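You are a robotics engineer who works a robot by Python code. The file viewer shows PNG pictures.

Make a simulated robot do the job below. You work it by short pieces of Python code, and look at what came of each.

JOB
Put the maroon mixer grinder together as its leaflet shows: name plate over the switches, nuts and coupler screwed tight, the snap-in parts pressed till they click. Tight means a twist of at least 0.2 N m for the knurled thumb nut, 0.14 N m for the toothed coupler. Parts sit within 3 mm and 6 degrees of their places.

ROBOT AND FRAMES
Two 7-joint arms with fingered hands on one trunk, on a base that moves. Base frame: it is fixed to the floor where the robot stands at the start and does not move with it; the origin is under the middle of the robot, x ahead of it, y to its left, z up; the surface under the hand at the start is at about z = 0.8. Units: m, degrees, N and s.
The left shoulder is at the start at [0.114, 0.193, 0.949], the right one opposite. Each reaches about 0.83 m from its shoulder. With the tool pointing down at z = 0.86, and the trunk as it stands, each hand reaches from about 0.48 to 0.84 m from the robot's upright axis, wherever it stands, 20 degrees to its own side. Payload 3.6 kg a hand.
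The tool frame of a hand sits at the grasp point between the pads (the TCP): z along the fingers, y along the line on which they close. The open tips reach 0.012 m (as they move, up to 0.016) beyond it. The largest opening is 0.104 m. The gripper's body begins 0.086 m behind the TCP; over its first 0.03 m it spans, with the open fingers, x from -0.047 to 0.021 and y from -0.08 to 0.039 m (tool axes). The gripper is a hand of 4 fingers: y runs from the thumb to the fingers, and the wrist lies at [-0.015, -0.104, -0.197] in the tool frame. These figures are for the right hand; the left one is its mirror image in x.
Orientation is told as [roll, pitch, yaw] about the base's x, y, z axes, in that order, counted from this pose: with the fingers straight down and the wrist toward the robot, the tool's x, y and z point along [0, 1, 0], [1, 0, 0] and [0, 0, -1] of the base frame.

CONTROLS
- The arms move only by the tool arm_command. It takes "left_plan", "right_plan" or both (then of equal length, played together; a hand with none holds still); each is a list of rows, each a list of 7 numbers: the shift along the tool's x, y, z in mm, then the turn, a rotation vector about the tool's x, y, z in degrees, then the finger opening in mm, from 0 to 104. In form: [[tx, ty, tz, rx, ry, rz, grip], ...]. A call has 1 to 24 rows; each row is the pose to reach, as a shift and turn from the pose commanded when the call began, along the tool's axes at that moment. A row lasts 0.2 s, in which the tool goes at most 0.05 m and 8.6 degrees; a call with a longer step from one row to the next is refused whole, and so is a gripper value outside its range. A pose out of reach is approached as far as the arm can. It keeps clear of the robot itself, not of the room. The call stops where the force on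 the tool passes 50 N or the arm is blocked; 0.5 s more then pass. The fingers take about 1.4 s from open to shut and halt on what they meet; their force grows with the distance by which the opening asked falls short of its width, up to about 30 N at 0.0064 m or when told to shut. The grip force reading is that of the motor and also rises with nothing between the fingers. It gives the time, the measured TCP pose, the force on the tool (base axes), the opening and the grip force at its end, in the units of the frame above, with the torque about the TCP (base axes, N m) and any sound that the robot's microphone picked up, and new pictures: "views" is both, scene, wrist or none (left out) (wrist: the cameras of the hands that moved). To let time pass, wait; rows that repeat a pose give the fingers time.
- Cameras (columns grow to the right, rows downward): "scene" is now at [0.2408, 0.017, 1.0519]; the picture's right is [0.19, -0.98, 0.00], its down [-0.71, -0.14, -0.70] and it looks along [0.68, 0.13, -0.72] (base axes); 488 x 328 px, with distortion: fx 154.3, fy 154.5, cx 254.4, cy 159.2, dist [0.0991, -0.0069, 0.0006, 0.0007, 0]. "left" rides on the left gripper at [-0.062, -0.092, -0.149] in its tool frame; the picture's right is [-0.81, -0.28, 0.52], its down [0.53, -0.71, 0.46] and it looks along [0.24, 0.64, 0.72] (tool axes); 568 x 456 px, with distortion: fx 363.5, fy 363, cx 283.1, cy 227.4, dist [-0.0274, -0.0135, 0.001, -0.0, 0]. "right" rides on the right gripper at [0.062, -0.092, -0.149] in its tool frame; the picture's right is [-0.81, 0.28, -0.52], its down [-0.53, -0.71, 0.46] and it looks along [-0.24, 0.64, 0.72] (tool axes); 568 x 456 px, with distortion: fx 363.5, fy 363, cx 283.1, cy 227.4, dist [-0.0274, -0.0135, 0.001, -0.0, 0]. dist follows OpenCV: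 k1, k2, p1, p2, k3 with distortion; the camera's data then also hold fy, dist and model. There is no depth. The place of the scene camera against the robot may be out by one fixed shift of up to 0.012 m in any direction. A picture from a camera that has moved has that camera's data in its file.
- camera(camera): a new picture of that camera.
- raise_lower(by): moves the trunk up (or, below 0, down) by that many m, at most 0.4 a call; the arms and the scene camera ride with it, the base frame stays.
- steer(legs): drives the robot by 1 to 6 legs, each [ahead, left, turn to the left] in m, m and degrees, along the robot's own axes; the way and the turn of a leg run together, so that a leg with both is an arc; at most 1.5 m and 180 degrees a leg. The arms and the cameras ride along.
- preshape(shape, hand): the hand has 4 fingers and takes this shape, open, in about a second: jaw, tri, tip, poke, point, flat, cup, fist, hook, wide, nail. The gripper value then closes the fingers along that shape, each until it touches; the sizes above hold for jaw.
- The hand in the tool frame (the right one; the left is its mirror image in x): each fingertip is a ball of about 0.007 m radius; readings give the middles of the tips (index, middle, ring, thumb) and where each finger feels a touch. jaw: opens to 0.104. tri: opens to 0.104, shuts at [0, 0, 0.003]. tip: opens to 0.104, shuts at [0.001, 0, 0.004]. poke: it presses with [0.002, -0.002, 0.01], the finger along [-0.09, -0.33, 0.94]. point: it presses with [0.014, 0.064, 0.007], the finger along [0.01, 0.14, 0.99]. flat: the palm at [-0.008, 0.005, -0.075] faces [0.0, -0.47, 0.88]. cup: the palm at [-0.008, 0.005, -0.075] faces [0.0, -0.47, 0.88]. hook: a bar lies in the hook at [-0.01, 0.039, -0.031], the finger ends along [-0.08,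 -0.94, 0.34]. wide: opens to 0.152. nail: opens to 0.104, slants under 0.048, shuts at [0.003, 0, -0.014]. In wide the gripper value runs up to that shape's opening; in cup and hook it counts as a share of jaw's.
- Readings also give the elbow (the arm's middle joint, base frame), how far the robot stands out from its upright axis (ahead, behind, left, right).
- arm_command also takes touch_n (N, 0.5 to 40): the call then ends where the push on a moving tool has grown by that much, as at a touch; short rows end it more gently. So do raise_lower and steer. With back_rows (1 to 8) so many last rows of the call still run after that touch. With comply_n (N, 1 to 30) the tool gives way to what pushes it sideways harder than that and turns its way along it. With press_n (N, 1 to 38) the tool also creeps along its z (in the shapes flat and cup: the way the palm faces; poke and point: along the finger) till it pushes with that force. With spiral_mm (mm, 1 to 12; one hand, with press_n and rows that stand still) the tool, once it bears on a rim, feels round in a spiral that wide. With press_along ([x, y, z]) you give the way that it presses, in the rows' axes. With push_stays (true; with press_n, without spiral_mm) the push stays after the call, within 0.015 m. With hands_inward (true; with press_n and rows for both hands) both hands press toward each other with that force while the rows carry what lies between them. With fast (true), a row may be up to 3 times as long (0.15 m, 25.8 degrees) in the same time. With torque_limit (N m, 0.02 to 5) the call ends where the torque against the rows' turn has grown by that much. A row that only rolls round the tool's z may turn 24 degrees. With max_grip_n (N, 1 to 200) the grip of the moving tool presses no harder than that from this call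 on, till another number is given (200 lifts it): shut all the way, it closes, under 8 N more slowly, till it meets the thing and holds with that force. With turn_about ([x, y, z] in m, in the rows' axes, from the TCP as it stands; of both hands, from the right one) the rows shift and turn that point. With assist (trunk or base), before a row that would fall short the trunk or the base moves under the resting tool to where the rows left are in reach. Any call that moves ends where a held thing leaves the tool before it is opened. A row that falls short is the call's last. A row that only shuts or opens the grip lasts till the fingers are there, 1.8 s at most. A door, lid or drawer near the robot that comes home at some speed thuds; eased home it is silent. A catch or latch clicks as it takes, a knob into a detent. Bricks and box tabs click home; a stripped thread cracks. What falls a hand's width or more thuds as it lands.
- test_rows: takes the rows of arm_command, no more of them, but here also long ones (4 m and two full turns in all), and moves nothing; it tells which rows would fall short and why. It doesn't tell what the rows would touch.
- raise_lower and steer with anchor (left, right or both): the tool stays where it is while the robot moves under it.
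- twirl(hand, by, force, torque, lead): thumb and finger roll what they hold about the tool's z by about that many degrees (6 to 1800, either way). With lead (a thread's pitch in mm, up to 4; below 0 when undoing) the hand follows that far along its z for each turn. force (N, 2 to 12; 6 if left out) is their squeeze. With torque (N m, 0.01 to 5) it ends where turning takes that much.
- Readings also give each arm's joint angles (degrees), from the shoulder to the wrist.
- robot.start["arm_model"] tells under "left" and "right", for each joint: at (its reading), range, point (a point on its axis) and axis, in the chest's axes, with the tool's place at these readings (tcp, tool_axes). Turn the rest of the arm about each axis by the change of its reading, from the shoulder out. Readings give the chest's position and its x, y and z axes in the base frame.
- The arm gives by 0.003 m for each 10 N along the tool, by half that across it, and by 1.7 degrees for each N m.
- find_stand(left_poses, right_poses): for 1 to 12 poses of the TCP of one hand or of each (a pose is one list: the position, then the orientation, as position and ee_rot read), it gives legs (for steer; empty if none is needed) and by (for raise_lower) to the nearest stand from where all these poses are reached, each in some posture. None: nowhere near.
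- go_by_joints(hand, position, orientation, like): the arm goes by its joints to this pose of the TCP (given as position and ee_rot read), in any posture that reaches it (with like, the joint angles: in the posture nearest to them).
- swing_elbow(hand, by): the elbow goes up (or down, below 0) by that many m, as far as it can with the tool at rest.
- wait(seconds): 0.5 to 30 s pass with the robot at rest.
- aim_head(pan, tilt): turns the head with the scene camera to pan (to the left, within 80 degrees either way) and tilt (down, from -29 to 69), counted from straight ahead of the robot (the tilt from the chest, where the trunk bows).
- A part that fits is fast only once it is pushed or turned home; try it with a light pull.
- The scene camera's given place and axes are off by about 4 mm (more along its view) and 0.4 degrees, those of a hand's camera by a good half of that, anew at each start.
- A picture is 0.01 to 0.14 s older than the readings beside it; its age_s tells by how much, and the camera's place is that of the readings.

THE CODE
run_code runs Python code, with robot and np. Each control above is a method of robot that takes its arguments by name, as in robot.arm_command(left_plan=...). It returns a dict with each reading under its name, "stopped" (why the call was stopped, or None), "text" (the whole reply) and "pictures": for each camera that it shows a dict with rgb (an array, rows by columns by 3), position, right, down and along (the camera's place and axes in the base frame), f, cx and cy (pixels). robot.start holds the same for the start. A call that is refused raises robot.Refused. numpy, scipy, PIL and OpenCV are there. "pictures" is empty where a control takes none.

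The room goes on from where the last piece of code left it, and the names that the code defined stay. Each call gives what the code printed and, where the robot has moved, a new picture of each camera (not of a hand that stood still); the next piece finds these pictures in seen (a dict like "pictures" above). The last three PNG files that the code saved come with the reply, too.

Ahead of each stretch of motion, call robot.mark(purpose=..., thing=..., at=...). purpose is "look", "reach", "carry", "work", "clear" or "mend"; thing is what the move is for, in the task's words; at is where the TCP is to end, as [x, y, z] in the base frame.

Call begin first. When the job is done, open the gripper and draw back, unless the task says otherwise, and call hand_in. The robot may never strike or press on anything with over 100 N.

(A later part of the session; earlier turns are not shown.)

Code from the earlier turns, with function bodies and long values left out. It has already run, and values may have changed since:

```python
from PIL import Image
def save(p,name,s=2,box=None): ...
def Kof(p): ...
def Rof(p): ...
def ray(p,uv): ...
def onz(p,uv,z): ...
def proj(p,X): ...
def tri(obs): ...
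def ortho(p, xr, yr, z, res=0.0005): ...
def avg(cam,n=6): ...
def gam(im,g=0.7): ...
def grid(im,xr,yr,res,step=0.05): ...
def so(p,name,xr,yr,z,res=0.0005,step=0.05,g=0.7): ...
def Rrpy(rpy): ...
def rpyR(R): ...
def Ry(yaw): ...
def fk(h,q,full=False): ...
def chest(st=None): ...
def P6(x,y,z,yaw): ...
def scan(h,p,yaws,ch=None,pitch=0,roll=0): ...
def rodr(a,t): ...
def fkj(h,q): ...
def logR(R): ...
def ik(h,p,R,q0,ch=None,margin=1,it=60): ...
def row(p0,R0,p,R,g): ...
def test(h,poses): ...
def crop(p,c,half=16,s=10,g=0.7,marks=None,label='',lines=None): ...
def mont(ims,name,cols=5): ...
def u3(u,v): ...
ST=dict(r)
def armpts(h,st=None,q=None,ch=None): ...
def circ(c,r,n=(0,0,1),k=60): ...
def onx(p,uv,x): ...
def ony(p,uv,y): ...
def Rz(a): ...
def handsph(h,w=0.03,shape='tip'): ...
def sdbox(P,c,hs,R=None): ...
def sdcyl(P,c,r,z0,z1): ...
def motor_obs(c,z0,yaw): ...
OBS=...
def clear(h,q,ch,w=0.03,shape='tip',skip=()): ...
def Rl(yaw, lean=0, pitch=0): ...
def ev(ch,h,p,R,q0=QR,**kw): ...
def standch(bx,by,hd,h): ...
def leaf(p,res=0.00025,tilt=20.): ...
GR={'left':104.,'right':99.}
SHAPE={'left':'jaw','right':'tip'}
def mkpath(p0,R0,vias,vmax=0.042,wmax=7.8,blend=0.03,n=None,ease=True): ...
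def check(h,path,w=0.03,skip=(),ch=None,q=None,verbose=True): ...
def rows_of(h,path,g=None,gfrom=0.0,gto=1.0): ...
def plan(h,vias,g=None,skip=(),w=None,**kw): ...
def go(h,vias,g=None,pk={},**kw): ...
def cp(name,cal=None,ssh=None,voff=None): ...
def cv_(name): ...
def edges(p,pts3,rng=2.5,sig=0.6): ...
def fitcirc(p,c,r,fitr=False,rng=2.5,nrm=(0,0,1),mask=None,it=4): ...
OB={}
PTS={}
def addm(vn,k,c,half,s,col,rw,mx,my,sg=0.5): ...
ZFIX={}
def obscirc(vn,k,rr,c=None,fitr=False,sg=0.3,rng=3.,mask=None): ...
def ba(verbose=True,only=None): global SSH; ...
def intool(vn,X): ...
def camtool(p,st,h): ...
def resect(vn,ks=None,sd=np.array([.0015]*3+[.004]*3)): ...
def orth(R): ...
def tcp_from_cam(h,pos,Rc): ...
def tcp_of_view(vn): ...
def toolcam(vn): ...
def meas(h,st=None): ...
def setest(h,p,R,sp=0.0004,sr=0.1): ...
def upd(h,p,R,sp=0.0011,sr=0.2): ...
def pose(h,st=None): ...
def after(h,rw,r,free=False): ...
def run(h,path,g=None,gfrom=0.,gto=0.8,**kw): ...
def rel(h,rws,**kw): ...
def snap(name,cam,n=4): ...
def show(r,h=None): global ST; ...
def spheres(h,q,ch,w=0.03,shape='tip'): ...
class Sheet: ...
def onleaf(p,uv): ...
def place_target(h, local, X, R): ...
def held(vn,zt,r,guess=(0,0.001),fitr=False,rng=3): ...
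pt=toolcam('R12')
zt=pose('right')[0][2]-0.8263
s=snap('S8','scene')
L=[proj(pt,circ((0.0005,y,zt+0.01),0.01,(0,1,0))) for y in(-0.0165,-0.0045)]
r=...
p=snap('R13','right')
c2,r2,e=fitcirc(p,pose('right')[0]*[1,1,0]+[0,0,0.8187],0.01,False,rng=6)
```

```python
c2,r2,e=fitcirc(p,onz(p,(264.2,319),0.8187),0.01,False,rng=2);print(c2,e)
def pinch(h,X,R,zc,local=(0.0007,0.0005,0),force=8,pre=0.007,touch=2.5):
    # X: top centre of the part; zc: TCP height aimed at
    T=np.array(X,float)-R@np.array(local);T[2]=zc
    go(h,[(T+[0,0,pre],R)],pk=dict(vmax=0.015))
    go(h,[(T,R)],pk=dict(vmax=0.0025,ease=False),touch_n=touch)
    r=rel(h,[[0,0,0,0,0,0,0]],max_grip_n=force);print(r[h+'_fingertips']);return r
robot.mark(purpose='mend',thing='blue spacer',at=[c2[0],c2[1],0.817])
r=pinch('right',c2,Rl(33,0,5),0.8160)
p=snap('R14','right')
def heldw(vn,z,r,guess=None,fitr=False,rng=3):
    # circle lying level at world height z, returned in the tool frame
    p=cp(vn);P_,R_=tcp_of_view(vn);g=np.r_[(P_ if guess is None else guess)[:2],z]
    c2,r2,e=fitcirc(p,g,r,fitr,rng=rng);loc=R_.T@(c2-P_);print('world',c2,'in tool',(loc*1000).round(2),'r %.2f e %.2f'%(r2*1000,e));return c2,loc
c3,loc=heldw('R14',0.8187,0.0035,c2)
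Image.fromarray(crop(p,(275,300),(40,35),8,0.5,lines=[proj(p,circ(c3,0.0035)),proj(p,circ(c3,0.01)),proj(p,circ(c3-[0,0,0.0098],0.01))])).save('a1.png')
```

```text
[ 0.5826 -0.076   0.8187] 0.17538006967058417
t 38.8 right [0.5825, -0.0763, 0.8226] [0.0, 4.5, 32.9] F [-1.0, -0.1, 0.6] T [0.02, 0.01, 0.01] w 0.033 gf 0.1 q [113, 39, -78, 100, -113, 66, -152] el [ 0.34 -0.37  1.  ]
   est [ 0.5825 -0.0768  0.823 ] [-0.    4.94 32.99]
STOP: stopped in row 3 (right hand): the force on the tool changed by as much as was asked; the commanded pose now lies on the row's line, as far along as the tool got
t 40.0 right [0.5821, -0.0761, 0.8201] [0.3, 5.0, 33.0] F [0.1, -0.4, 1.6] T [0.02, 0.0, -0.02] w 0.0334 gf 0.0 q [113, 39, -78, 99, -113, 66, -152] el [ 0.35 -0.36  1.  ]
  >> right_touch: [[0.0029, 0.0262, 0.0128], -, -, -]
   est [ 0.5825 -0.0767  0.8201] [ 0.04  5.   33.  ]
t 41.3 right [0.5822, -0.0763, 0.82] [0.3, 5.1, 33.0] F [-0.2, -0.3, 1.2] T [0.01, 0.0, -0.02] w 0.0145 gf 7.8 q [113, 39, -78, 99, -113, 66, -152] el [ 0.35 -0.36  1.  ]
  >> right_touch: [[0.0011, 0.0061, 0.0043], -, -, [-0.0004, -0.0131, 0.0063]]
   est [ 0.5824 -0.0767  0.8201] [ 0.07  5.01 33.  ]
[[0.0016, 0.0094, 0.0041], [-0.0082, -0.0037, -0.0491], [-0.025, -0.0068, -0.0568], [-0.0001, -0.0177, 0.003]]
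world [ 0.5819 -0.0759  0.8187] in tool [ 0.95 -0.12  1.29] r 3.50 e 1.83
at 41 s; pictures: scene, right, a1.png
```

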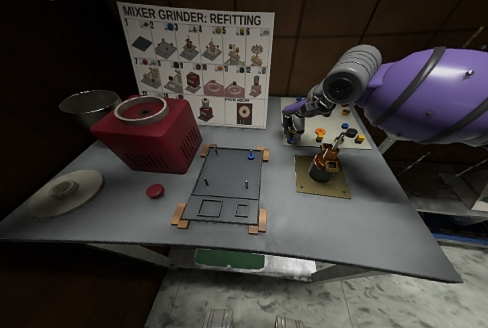

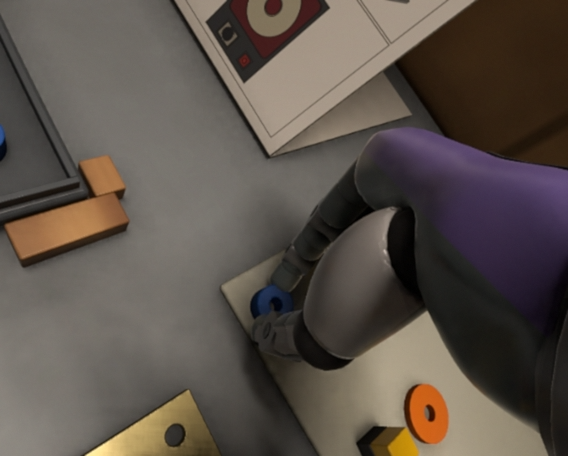

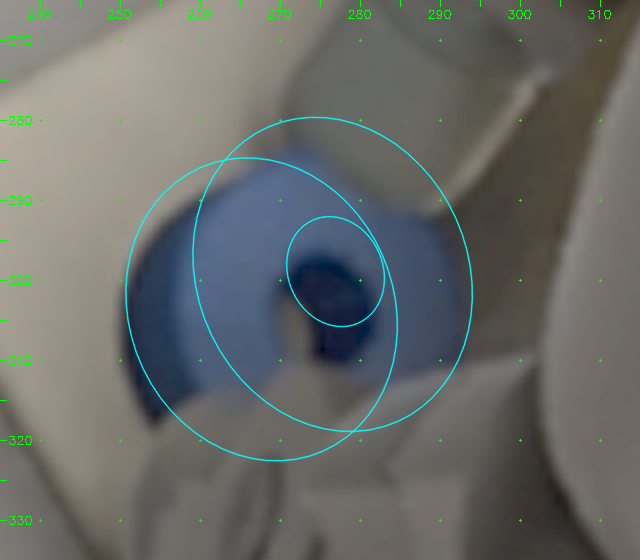

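```python
c3,loc=heldw('R14',0.8187,0.0035,onz(cp('R14'),(275.3,303.8),0.8187))
r=rel('right',[[0,0,-0.5,0,0,0,30]])
P_,R_=pose('right')
r=go('right',[(np.array([c3[0],c3[1],0.843]),Ry(33))],pk=dict(vmax=0.015))
r=robot.preshape(shape='nail',hand='right');show(r,'right');SHAPE['right']='nail';GR['right']=r['right_width']*1000
print(r['right_fingertips'])
r=rel('right',[[0,0,0,0,0,0,31]]);print(r['right_fingertips'])
p=snap('R15','right');s=snap('S9','scene')
Pp,Rt=pose('right');tips=Pp+np.array(ST['right_fingertips'])@Rt.T
c2,r2,e=fitcirc(p,c3,0.01,False,rng=4);print(c2,e)
mont([crop(p,(290,280),(80,80),5,0.5,marks=proj(p,tips),lines=[proj(p,circ(c2,0.01))]),crop(s,proj(s,Pp),(33,33),12,0.6,marks=proj(s,tips))],'a1.png')
```

```text
world [ 0.5798 -0.0776  0.8187] in tool [ 0.67 -2.82  1.53] r 3.50 e 0.19
t 42.7 right [0.582, -0.0756, 0.8193] [0.3, 5.1, 33.0] F [0.0, 0.0, 0.2] T [-0.01, 0.0, 0.02] w 0.0319 gf 0.1 q [113, 39, -78, 100, -113, 66, -152] el [ 0.35 -0.36  1.  ]
   est [ 0.5826 -0.0765  0.8202] [ 0.13  5.02 33.01]
t 44.2 right [0.579, -0.0778, 0.8427] [0.1, 0.1, 33.0] F [0.1, 0.5, -0.2] T [0.0, -0.02, -0.01] w 0.0315 gf 0.1 q [113, 43, -77, 105, -115, 65, -149] el [ 0.34 -0.38  1.01]
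   est [ 0.5797 -0.0777  0.8429] [ 0.01  0.01 33.  ]
t 45.1 right [0.5791, -0.0778, 0.8428] [0.1, 0.1, 33.0] F [0.2, 0.3, 0.4] T [0.01, 0.02, 0.02] w 0.0945 gf 0.1 q [113, 43, -77, 105, -115, 65, -149] el [ 0.34 -0.38  1.01]
[[0.0001, 0.0552, 0.0028], [-0.0084, -0.0038, -0.0478], [-0.0249, -0.0068, -0.0548], [0.0002, -0.0596, 0.0026]]
t 47.5 right [0.5791, -0.0778, 0.8428] [0.1, 0.1, 33.0] F [-0.1, 0.3, -0.5] T [-0.01, 0.01, -0.01] w 0.031 gf 0.1 q [113, 43, -77, 105, -115, 65, -149] el [ 0.34 -0.38  1.01]
   est [ 0.5796 -0.0777  0.8429] [ 0.03  0.03 33.  ]
[[0.0018, 0.0212, -0.0136], [-0.0092, -0.004, -0.0478], [-0.0251, -0.007, -0.0566], [0.0018, -0.0224, -0.0158]]
[ 0.5816 -0.077   0.8187] 0.21676869899583273
at 48 s; pictures: scene, right, a1.png
```

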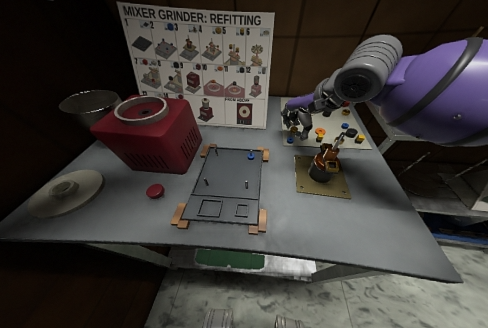

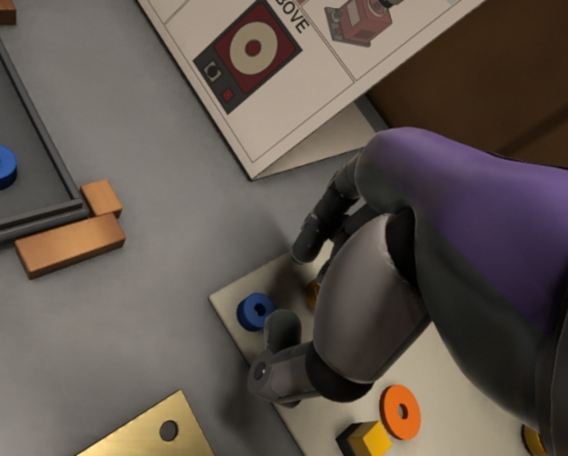

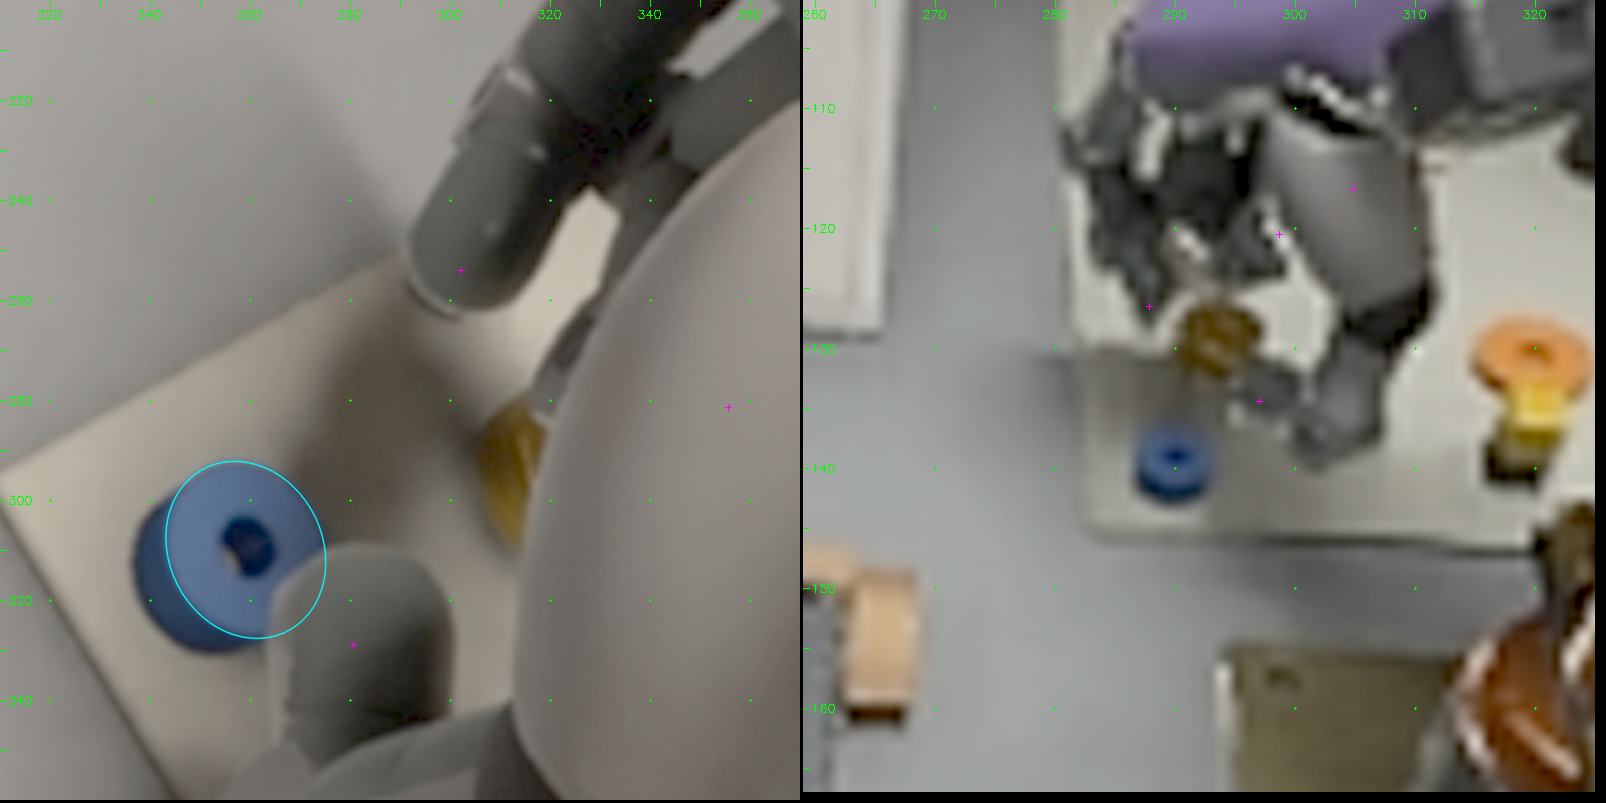

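```python
_hs=handsph
def handsph(h,w=0.03,shape='tip'):
    S=_hs('right',w,shape)
    if shape=='nail':
        S[0]=(.002,w/2+.006,-.014,.007);S[1]=(.005,w/2+.026,-.045,.009);S[4]=(.002,-w/2-.007,-.016,.008);S[5]=(.002,-w/2-.03,-.02,.011)
    if h=='left': S[:,0]*=-1
    return S
OBS['motor']=motor_obs((0.464,-0.148),0.805,0)
for yw in (33,40,46):
    check('right',mkpath(*pose('right'),[((c2[0],c2[1],0.800),Ry(yw))]))
```

```text
check right 3 rows; unreach [] clear [(0.006, 'motor', 'row2', 's21'), (0.062, 'leaflet', 'row2', 's1'), (0.184, 'side', 'row2', 's19')] q [ 109.   42.  -79.  104. -120.   60. -149.]
check right 3 rows; unreach [] clear [(0.008, 'motor', 'row2', 's26'), (0.061, 'leaflet', 'row2', 's1'), (0.179, 'side', 'row2', 's19')] q [ 109.   43.  -78.  101. -114.   58. -159.]
check right 4 rows; unreach [] clear [(0.013, 'motor', 'row3', 's26'), (0.061, 'leaflet', 'row3', 's1'), (0.174, 'side', 'row3', 's19')] q [ 109.   43.  -78.   99. -108.   56. -169.]
at 48 s; pictures: none, as the robot has not moved
```

```python
def overlay(vn,h,name,box=((244,164),(244,164)),sc=3,w=0.03):
    s=cp(vn);A,rr=spheres(h,np.array(ST[h+'_joint angles']),chest(),w,SHAPE[h])
    Image.fromarray(crop(s,box[0],box[1],sc,0.6,lines=[proj(s,circ(a,r_,a-s['position'])) for a,r_ in zip(A,rr)],marks=proj(s,(0.464,-0.148,0.952)))).save(name)
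overlay('S9','right','a1.png',((375,90),(112,90)),7)
print(len(spheres('right',np.array(ST['right_joint angles']),chest(),0.03,'nail')[0]))
```

```text
27
at 48 s; pictures: a1.png
```

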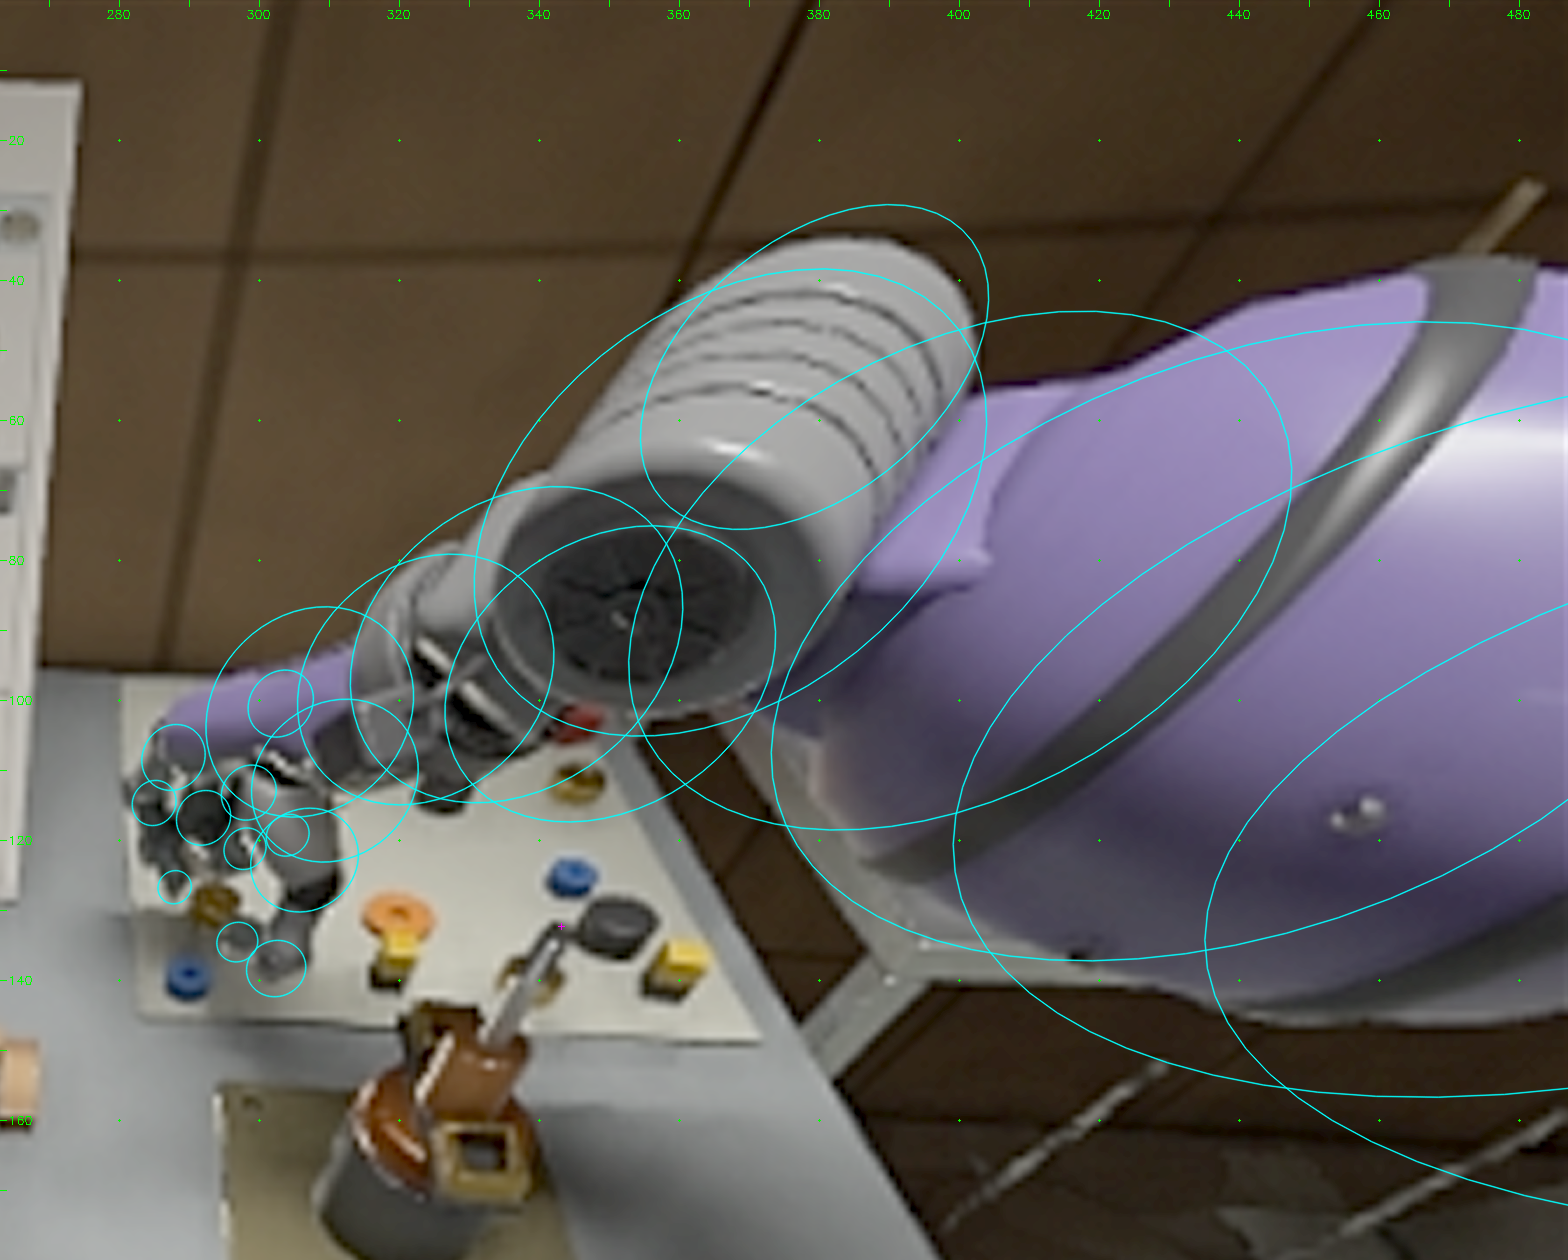

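```python
R_=Ry(39);T=c2-R_@np.array([0.002,-0.0005,0]);T[2]=0.806
r=go('right',[(T,R_)],pk=dict(vmax=0.02))
r=rel('right',[[0,0,z,0,0,0,31] for z in (2.5,5,7.5,10,12)],touch_n=2.5);print(r['right_fingertips'])
p=snap('R16','right')
Pp,Rt=pose('right');tips=Pp+np.array(ST['right_fingertips'])@Rt.T
c3,loc=heldw('R16',0.8187,0.01,c2)
mont([crop(p,(295,285),(60,60),7,0.5,marks=proj(p,tips),lines=[proj(p,circ(c3,0.01))])],'a1.png')
```

```text
t 48.7 right [0.5829, -0.079, 0.8053] [-0.1, -0.1, 38.5] F [-0.1, 0.1, 0.3] T [0.0, 0.03, 0.0] w 0.032 gf 0.1 q [109, 43, -78, 102, -114, 59, -158] el [ 0.33 -0.38  0.99]
   est [ 0.5832 -0.0783  0.8059] [-0.02 -0.01 38.93]
STOP: stopped in row 5 (right hand): the force on the tool changed by as much as was asked; the commanded pose now lies on the row's line, as far along as the tool got
t 50.5 right [0.5851, -0.0789, 0.7974] [-0.1, -0.2, 38.5] F [0.3, -0.7, 1.2] T [0.0, 0.0, -0.02] w 0.032 gf 0.0 q [108, 42, -78, 101, -115, 58, -158] el [ 0.33 -0.38  0.99]
  >> right_touch: [[0.006, 0.0176, -0.0069], -, -, -]
   est [ 0.5834 -0.0784  0.7974] [-0.03 -0.04 38.86]
[[0.0021, 0.0218, -0.0142], [-0.0088, -0.0035, -0.0469], [-0.0251, -0.0074, -0.0547], [0.0014, -0.0232, -0.0148]]
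world [ 0.58   -0.0768  0.8187] in tool [  3.44  -1.76 -21.06] r 10.00 e 0.31
at 50 s; pictures: scene, right, a1.png
```

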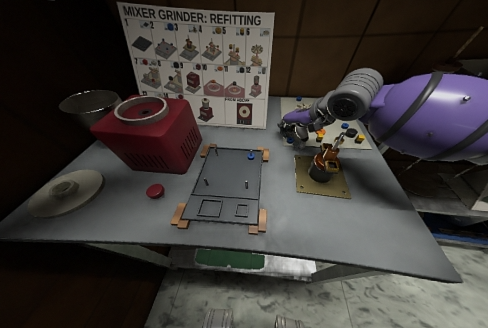

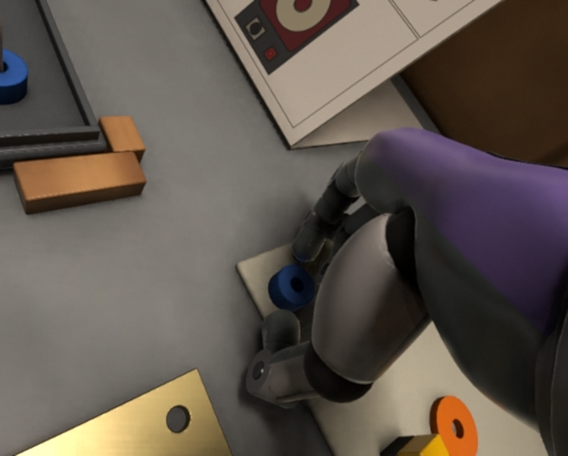

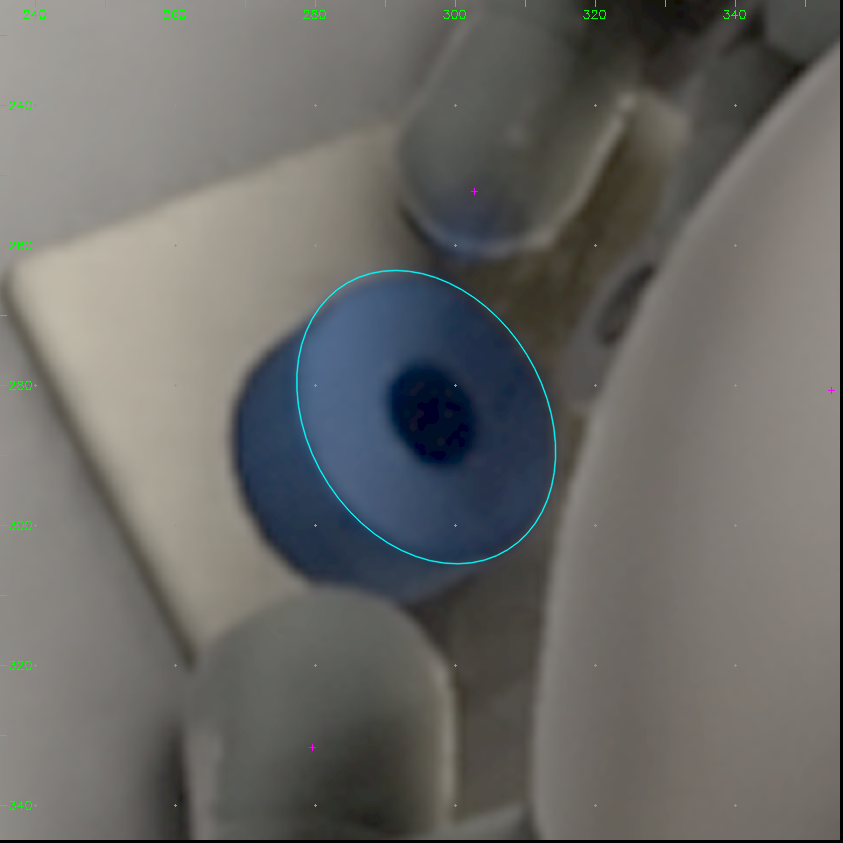

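```python
ZFIX['sp2']=(0.8150,0.0005)
for k in [k for k in OB if k[0]=='R9']: pass
ba(only=[])
r=rel('right',[[0.8,-1.7,-0.3,0,0,0,31],[0.8,-1.7,-0.3,0,0,0,0]],max_grip_n=8);print(r['right_fingertips'])
p=snap('R17','right');ZSP=PTS['sp2'][2]
Pp,Rt=pose('right');tips=Pp+np.array(ST['right_fingertips'])@Rt.T
c3,loc=heldw('R17',ZSP,0.0035,c3)
mont([crop(p,(295,285),(45,45),8,0.5,marks=proj(p,tips),lines=[proj(p,circ(c3,0.01)),proj(p,circ(c3,0.0035)),proj(p,circ(c3-[0,0,0.0098],0.01))])],'a1.png')
```

```text
left [ 0.41 -0.24 -1.01] [0.03 0.1  0.09] sd [1.6 1.5 1.6] [0.17 0.19 0.17]
right [-1.09  0.56  2.58] [-0.14 -0.03  0.03] sd [1.4 1.4 1.3] [0.14 0.13 0.15]
scene [ 1.12 -0.49  0.69] [-0.5   0.23 -0.18] sd [3.5 3.1 3.3] [0.27 0.27 0.22]
ssh [ 1.4917 -1.6124  2.4136]
R3 rms 0.28 [ 0.   0.4 -0.9] [-0.04  0.03  0.01] [('mNL', array([1.1, 0.1]))]
R6 rms 0.32 [-0.1 -0.3 -0.3] [ 0.01 -0.13  0.08] [('kE', array([-0.9,  0.6]))]
bFL [0.4957 0.1382 0.8128]~1.7; bFR [0.4966 0.0403 0.8128]~1.7; bNL [0.3988 0.1386 0.8128]~2.3; bNR [0.3995 0.0405 0.8128]~2.3; kA [0.4937 0.188  0.8104]~1.7; kB [0.539  0.1883 0.8104]~1.7; kC [0.5446 0.1531 0.8104]~1.7; kD [0.4939 0.0055 0.8104]~1.6; kE [ 0.4937 -0.011   0.8104]~1.7; lfBL [0.6452 0.1045 0.8142]~1.8; lfC [0.6656 0.0783 0.8511]~1.8; lfR [0.6485 0.0638 0.8216]~1.8; lfS [0.8324 0.0028 0.8017]~2.8; lfTL [0.679  0.1043 0.873 ]~1.8; mFL [ 0.8572 -0.0511  0.8017]~2.5; mNL [ 0.5661 -0.0562  0.8017]~1.6; nA [ 0.6318 -0.0923  0.8183]~1.9; nB [ 0.5906 -0.2248  0.8183]~1.9; nC [ 0.744  -0.2841  0.8183]~2.4; plFL [ 0.5286 -0.0891  0.8041]~1.6; sp1 [ 0.585  -0.074   0.8151]~1.6; sp2 [ 0.6339 -0.1365  0.8151]~1.7; sp3 [ 0.6674 -0.2631  0.8151]~1.9; sp4 [ 0.8355 -0.1266  0.8151]~2.1; sw1 [ 0.6595 -0.0843  0.8248]~2.2; swS [ 0.682  -0.0946  0.8362]~2.3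; tFL [0.4964 0.138  0.8432]~1.6; tFR [0.4967 0.0404 0.8432]~1.6; tNL [0.3982 0.1386 0.8432]~1.6; tNR [0.3996 0.0395 0.8432]~1.8
t 51.9 right [0.5813, -0.0794, 0.7988] [-0.2, -0.2, 38.6] F [-0.4, 0.1, 0.6] T [0.0, 0.01, -0.02] w 0.0145 gf 7.7 q [108, 43, -78, 102, -115, 58, -158] el [ 0.33 -0.38  0.99]
  >> right_touch: [[0.0017, 0.0092, -0.0107], -, -, [0.0003, -0.0099, -0.0131]]
   est [ 0.5817 -0.0789  0.7982] [-0.07 -0.09 38.79]
[[0.003, 0.0127, -0.0146], [-0.0082, -0.0039, -0.0485], [-0.0253, -0.0066, -0.0568], [0.0027, -0.016, -0.0157]]
world [ 0.5806 -0.078   0.8151] in tool [  1.4   -0.43 -16.69] r 3.50 e 0.11
at 52 s; pictures: scene, right, a1.png
```

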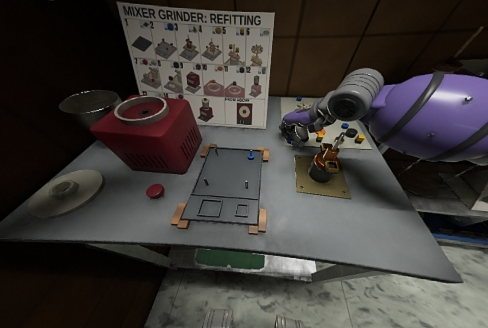

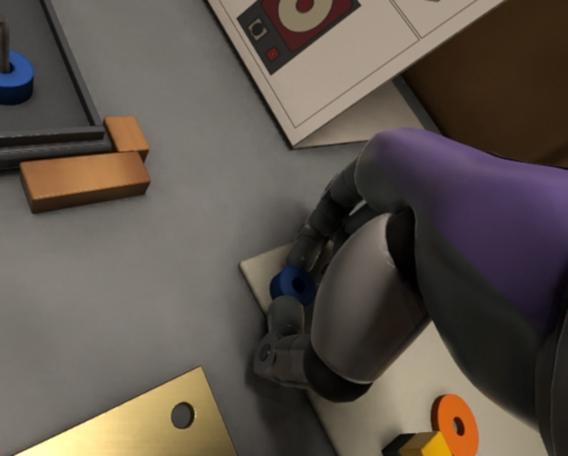

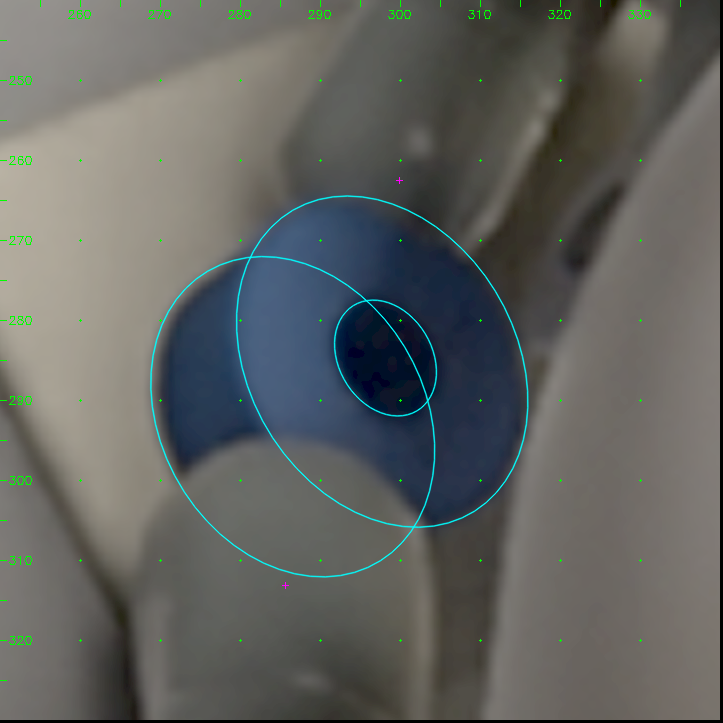

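```python
robot.mark(purpose='carry',thing='blue spacer',at=[0.496,0.138,0.806])
LOC=loc.copy()
P_,R_=pose('right');R1_=Ry(35)
T=PTS['tFL']-R1_@(LOC*[1,1,0]);T[2]=0.866
path=mkpath(P_,R_,[(P_+[0,0,0.008],R_),(P_+[0,0,0.07],R_),((0.52,0.08,0.885),R1_),(T,R1_)]);_,q=check('right',path)
check('right',[(T-[0,0,0.06],R1_)],q=q)
r=run('right',path)
p=snap('R18','right')
pt=toolcam('R18');c2,r2,e=fitcirc(pt,LOC,0.0035,False);print(c2*1000,e)
Image.fromarray(crop(p,(280,300),(50,40),10,0.5,marks=proj(p,np.array([PTS['tFL'],PTS['bFL']])),lines=[proj(pt,circ(c2,0.01)),proj(pt,circ(c2+[0,0,0.0095],0.01))])).save('a1.png')
```

```text
check right 9 rows; unreach [] clear [(0.024, 'motor', 'row0', 's26'), (0.04, 'housing', 'row8', 's2'), (0.069, 'leaflet', 'row0', 's1')] q [ 119.   10.  -81.  103. -126.   78. -122.]
check right 1 rows; unreach [] clear [(0.021, 'motor', 'row0', 's18'), (0.04, 'housing', 'row0', 's2'), (0.1, 'leaflet', 'row0', 's13')] q [ 113.   11.  -86.  103. -133.   74. -121.]
t 54.2 right [0.4932, 0.1392, 0.8661] [-0.2, -0.2, 35.3] F [-0.2, -0.4, 0.3] T [0.02, 0.04, -0.04] w 0.0129 gf 8.0 q [118, 10, -81, 104, -126, 79, -122] el [ 0.4  -0.22  1.02]
  >> right_touch: [[0.001, 0.0082, -0.0111], -, -, [0.0011, -0.0105, -0.0135]]
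   est [0.4955 0.1381 0.8661] [-0.09 -0.09 35.14]
[  1.8616  -0.1516 -16.6906] 0.2926249473180182
at 54 s; pictures: scene, right, a1.png
```

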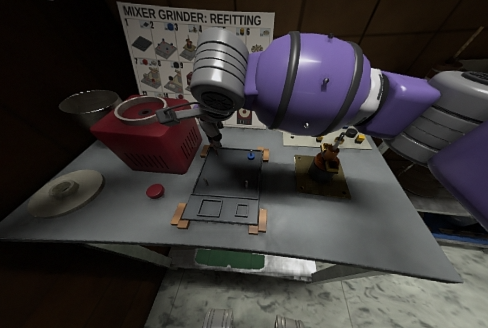

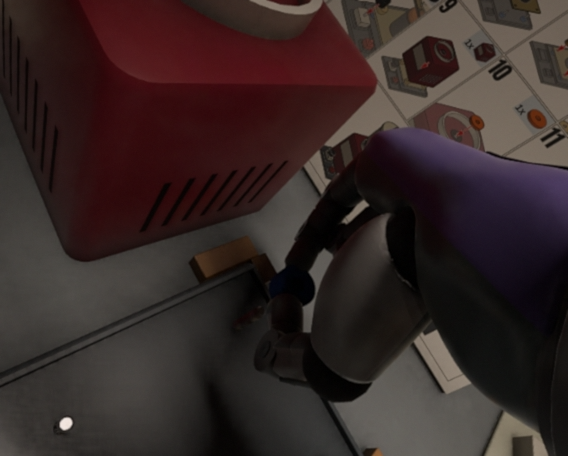

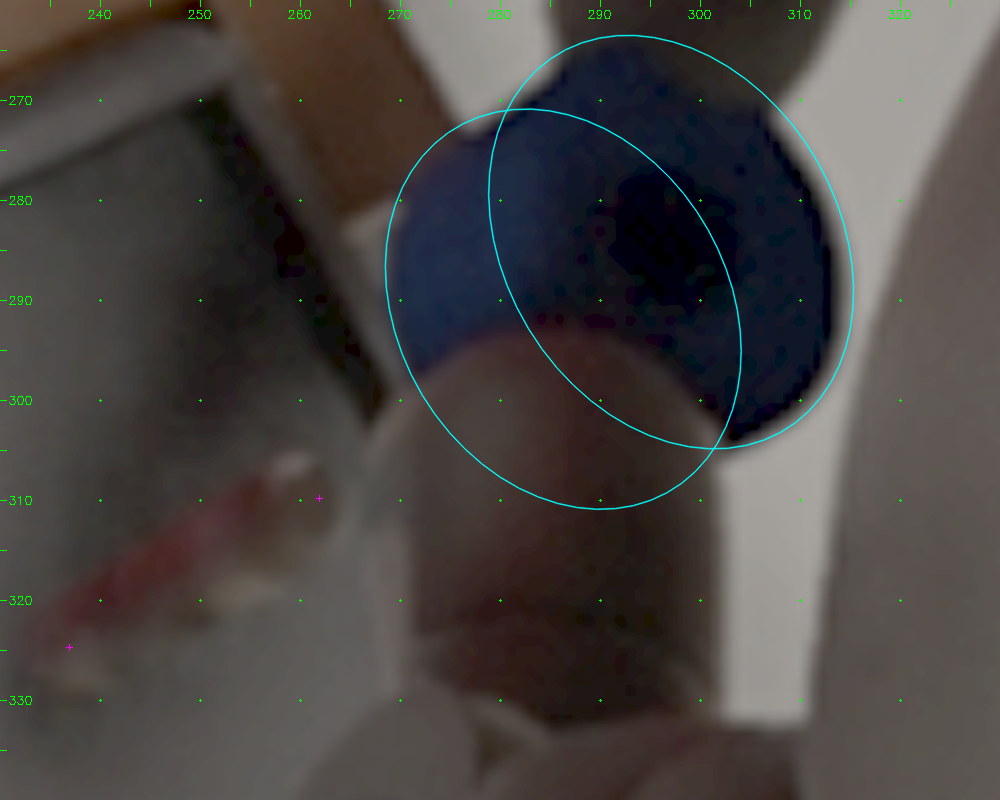

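```python
sh=Sheet([('R18',k,PTS[k]) for k in('tFL','bFL','tNL','kA','kB','kC','mNL','lfC','lfBL','sw1')]+[(v,k,PTS[k]) for v in('R9','R16') for k in('mNL','kD','kE','lfC','lfR','lfBL','plFL')],half=12,sc=8,cols=8,g=0.5)
```

```text
at 54 s; pictures: a1.png
```

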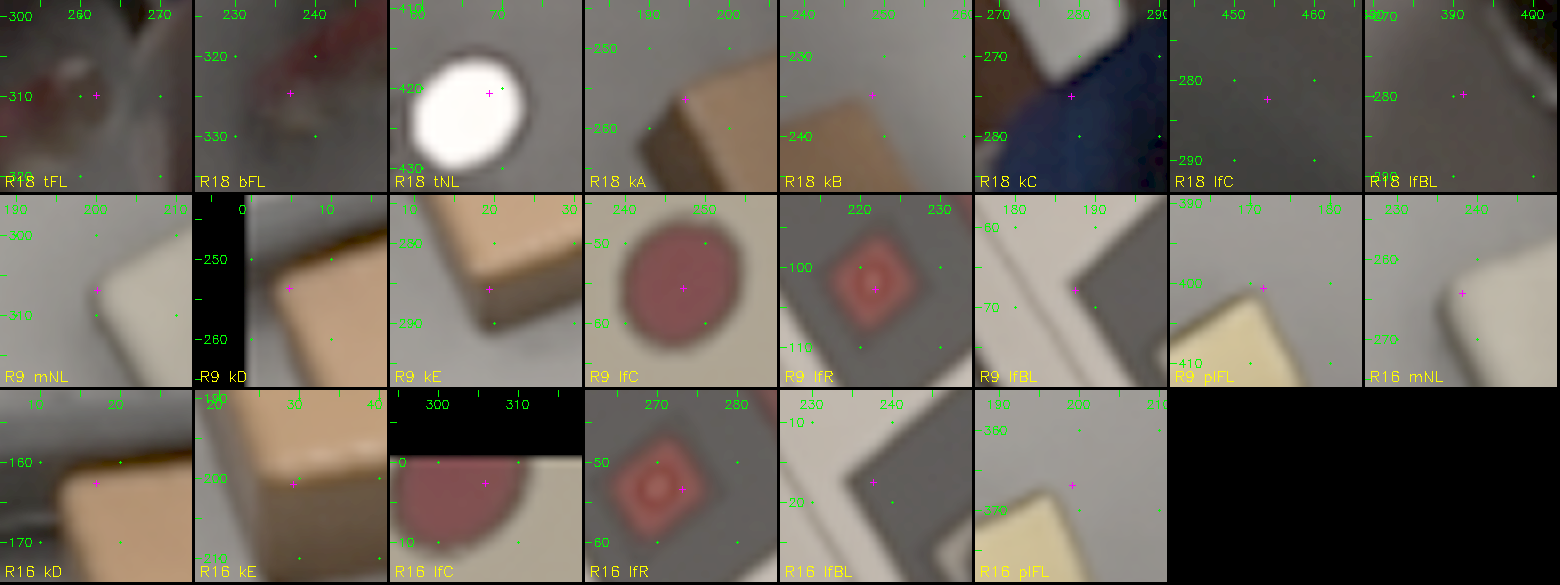

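```python
sh.pick([(83,99,.6),(468,114,.3),(672,94,.8),(865,97,.8),(90,293,.8),(271,280,.8),(468,278,.8),(681,286,.3),(872,283),(1066,286),(1256,290,.6),(1443,287,.8),(58,478,1.),(258,480,1.),(657,486),(843,481),(1051,488,.6)])
ba(only=['R18','R16','R9'])
def align(h,vn,key,z=None):
    Pv,Rv=tcp_of_view(vn);X=onz(cv_(vn),OB[(vn,key)][0],PTS[key][2] if z is None else z)
    print('view tcp',Pv,'est',pose(h)[0],'target',X,PTS[key],'in tool',(Rv.T@(X-Pv)*1000).round(2));setest(h,Pv,Rv,0.0002,0.05);return (X+PTS[key])/2
X=align('right','R18','tFL')
```

```text
left [ 0.9  -0.27 -1.58] [-0.03  0.12  0.01] sd [1.5 1.4 1.4] [0.16 0.18 0.16]
right [-1.03  1.43  2.41] [-0.12  0.03  0.04] sd [1.2 1.2 1.1] [0.13 0.13 0.14]
scene [ 1.25 -0.4   0.62] [-0.47  0.23 -0.24] sd [3.5 3.1 3.3] [0.27 0.27 0.21]
ssh [ 1.3186 -2.1748  1.8423]
R16 rms 0.21 [ 0.1 -0.3  0.4] [ 0.1  -0.09 -0.22] []
R18 rms 0.31 [ 0.4  0.1 -0.1] [-0.03 -0.01 -0.06] []
R3 rms 0.26 [-0.1  0.5 -0.8] [-0.03  0.05  0.04] [('mNL', array([1. , 0.1]))]
R9 rms 0.23 [ 0.2 -0.5 -0.5] [-0.03 -0.07  0.02] []
bFL [0.4948 0.1374 0.8129]~1.5; bFR [0.4959 0.0397 0.8129]~1.5; bNL [0.3981 0.1376 0.8129]~2.2; bNR [0.3989 0.0398 0.8129]~2.2; kA [0.4927 0.1871 0.8108]~1.5; kB [0.5379 0.1874 0.8108]~1.5; kC [0.5435 0.1524 0.8108]~1.5; kD [0.4931 0.0049 0.8108]~1.4; kE [ 0.493  -0.0114  0.8108]~1.4; lfBL [0.6442 0.104  0.8142]~1.6; lfC [0.6651 0.0778 0.8508]~1.6; lfR [0.6477 0.0633 0.8217]~1.6; lfS [0.8318 0.0022 0.8018]~2.7; lfTL [0.6783 0.1038 0.8729]~1.7; mFL [ 0.8568 -0.0516  0.8017]~2.3; mNL [ 0.5656 -0.0568  0.8017]~1.4; nA [ 0.6312 -0.0929  0.8183]~1.7; nB [ 0.5901 -0.2254  0.8183]~1.7; nC [ 0.7435 -0.2847  0.8183]~2.2; plFL [ 0.5281 -0.0897  0.8039]~1.4; sp1 [ 0.5845 -0.0746  0.8151]~1.4; sp2 [ 0.6334 -0.137   0.8151]~1.5; sp3 [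 0.6668 -0.2636  0.8151]~1.7; sp4 [ 0.8351 -0.1271  0.8151]~2.0; sw1 [ 0.659  -0.0849  0.8248]~2.1; swS [ 0.6814 -0.0952  0.8362]~2.1; tFL [0.4956 0.1373 0.8432]~1.4; tFR [0.496  0.0397 0.8432]~1.4; tNL [0.3974 0.1375 0.8432]~1.4; tNR [0.399  0.0387 0.8432]~1.6
view tcp [0.4959 0.1383 0.866 ] est [0.4955 0.1384 0.8661] target [0.4955 0.1373 0.8432] [0.4956 0.1373 0.8432] in tool [-0.53 -0.93 22.81]
at 54 s; pictures: none, as the robot has not moved
```

```python
def rehold(vn,loc,r=0.0035):
    pt=toolcam(vn);c2,r2,e=fitcirc(pt,loc,r,False);print('held',(c2*1000).round(2),e);return c2
c3,LOC=heldw('R17',ZSP,0.0035,c3)
LOC2=rehold('R18',LOC);LOC=(LOC+LOC2)/2
def lower_on(h,X,loc,hgt,zfloor,gap=0.004,touch=3,slow=0.008,R=None):
    R_=pose(h)[1] if R is None else R
    T=np.array(X)+[0,0,gap+hgt]-R_@np.array(loc)
    go(h,[(T,R_)],pk=dict(vmax=0.015))
    D=X[2]+gap-zfloor
    zs=list(np.arange(0.002,slow+gap,0.002));zs+=list(np.arange(zs[-1]+0.005,D-0.003,0.005));zs+=[D-0.002,D,D+0.002]
    r=run(h,[(T-[0,0,z],R_) for z in zs],touch_n=touch)
    print('part bottom at',(pose(h)[0]+R_@np.array(loc))[2]-hgt);return r
r=lower_on('right',X,LOC,0.0097,0.8129)
```

```text
world [ 0.5804 -0.0789  0.8151] in tool [  0.9   -1.14 -16.69] r 3.50 e 0.11
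held [  1.36  -0.87 -16.69] 0.29272513074628914
t 55.4 right [0.4978, 0.1359, 0.8394] [-0.2, -0.3, 35.3] F [-0.2, 0.9, 0.5] T [0.0, -0.03, -0.02] w 0.0129 gf 7.8 q [116, 11, -83, 103, -129, 76, -122] el [ 0.4  -0.22  1.  ]
  >> right_touch: [[0.0009, 0.0075, -0.0113], -, -, [0.0011, -0.0098, -0.0116]]
   est [0.4971 0.1369 0.8402] [-0.17 -0.14 35.11]
STOP: stopped in row 3 (right hand): the force on the tool changed by as much as was asked; the commanded pose now lies on the row's line, as far along as the tool got
t 56.5 right [0.4977, 0.1358, 0.8392] [-0.2, -0.3, 35.3] F [-0.4, 0.2, 1.1] T [0.01, 0.04, -0.01] w 0.0129 gf 8.0 q [116, 11, -83, 103, -129, 76, -122] el [ 0.4  -0.22  1.  ]
  >> right_touch: [[0.0009, 0.0091, -0.0105], -, -, [0.0009, -0.0097, -0.0123]]
   est [0.4972 0.1368 0.8392] [-0.17 -0.15 35.12]
part bottom at 0.8461864597174733
at 57 s; pictures: scene, right
```

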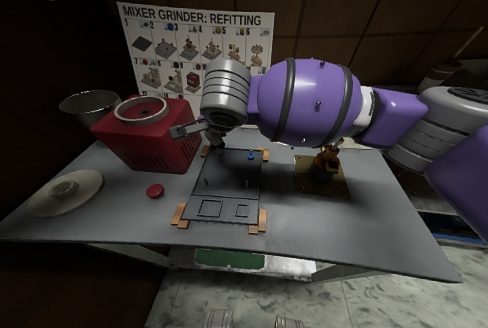

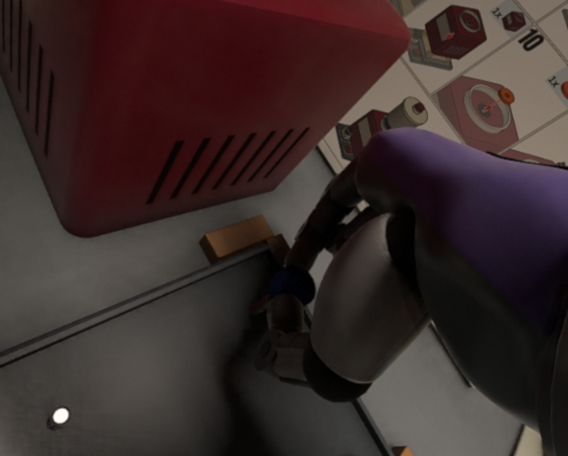

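```python
p=snap('R19','right',8)
pt=toolcam('R19');LOC3=rehold('R19',LOC)
Image.fromarray(crop(p,(280,295),(40,35),12,0.42,marks=proj(p,np.array([PTS['tFL'],PTS['bFL']])),lines=[proj(pt,circ(LOC3+[0,0,0.0095],0.01)),proj(p,circ(PTS['bFL'],0.003))])).save('a2.png')
sh=Sheet([('R19',k,PTS[k]) for k in('bFL','tNL','kA','kB')],half=12,sc=8,cols=8,g=0.5)
```

```text
held [  1.18  -0.53 -16.69] 0.4976571898633491
at 57 s; pictures: a2.png, a1.png
```

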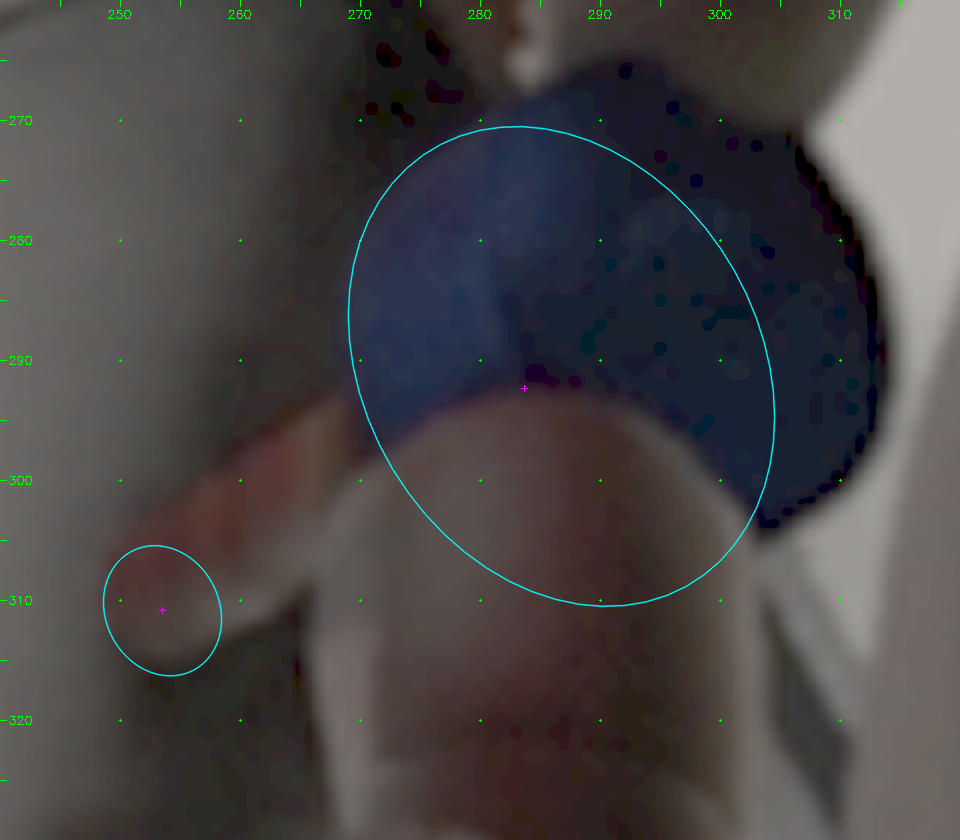

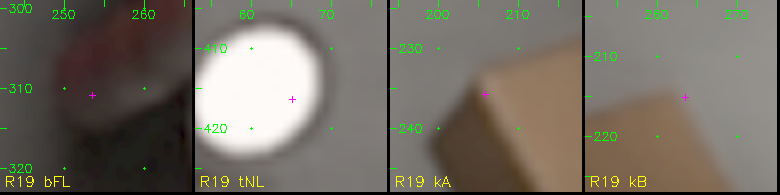

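```python
sh.pick([(92,85,.6),(254,89,.3),(477,76,.8),(674,87,.8)])
resect('R19')
Pv,Rv=tcp_of_view('R19');print(Pv,pose('right')[0],'stud in tool',(Rv.T@(PTS['tFL']-Pv)*1000).round(2),'hole',LOC*1000)
r=robot.wait(seconds=0.5);show(r,'right')
```

```text
R19 off [ 1.08 -1.05 -1.61] [ 0.03 -0.    0.09] res 1.37
[0.4984 0.1359 0.837 ] [0.4973 0.1367 0.8386] stud in tool [ 2.72 -1.44 -6.2 ] hole [  1.1279  -1.0024 -16.6911]
t 57.0 right [0.4977, 0.1358, 0.8392] [-0.2, -0.3, 35.3] F [0.1, -0.5, 1.3] T [0.01, 0.01, 0.01] w 0.0129 gf 8.1 q [116, 11, -83, 103, -129, 76, -122] el [ 0.4  -0.22  1.  ]
  >> right_touch: [[0.0009, 0.0092, -0.0108], -, -, [0.0014, -0.0096, -0.0119]]
at 57 s; pictures: scene
```

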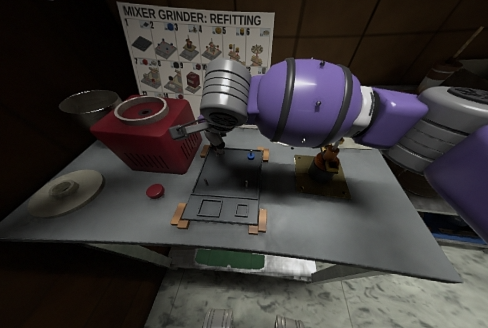

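```python
setest('right',Pv,Rv,0.0003,0.05)
r=rel('right',[[0.8,-0.2,-0.3,0,0,0,0],[1.6,-0.4,-0.3,0,0,0,0],[1.6,-0.4,-0.3,0,0,0,0]]+[[1.6,-0.4,z,0,0,0,0] for z in(1.5,3,5,8,13,18,23,27,29.5,31.5,33.5)],touch_n=3)
print('bottom',(pose('right')[0]+pose('right')[1]@LOC)[2]-0.0097)
```

```text
STOP: stopped in row 14 (right hand): the force on the tool changed by as much as was asked; the commanded pose now lies on the row's line, as far along as the tool got
t 60.3 right [0.4954, 0.1363, 0.8106] [-0.2, -0.3, 35.3] F [-0.9, 0.2, 0.1] T [0.02, -0.02, -0.02] w 0.0129 gf 7.8 q [113, 11, -86, 103, -133, 74, -121] el [ 0.4  -0.22  0.99]
  >> right_touch: [[0.0014, 0.0082, -0.011], -, -, [0.0003, -0.0097, -0.0123]]
   est [0.4973 0.1367 0.8106] [-0.15 -0.19 35.23]
bottom 0.8175659092846117
at 60 s; pictures: scene, right
```

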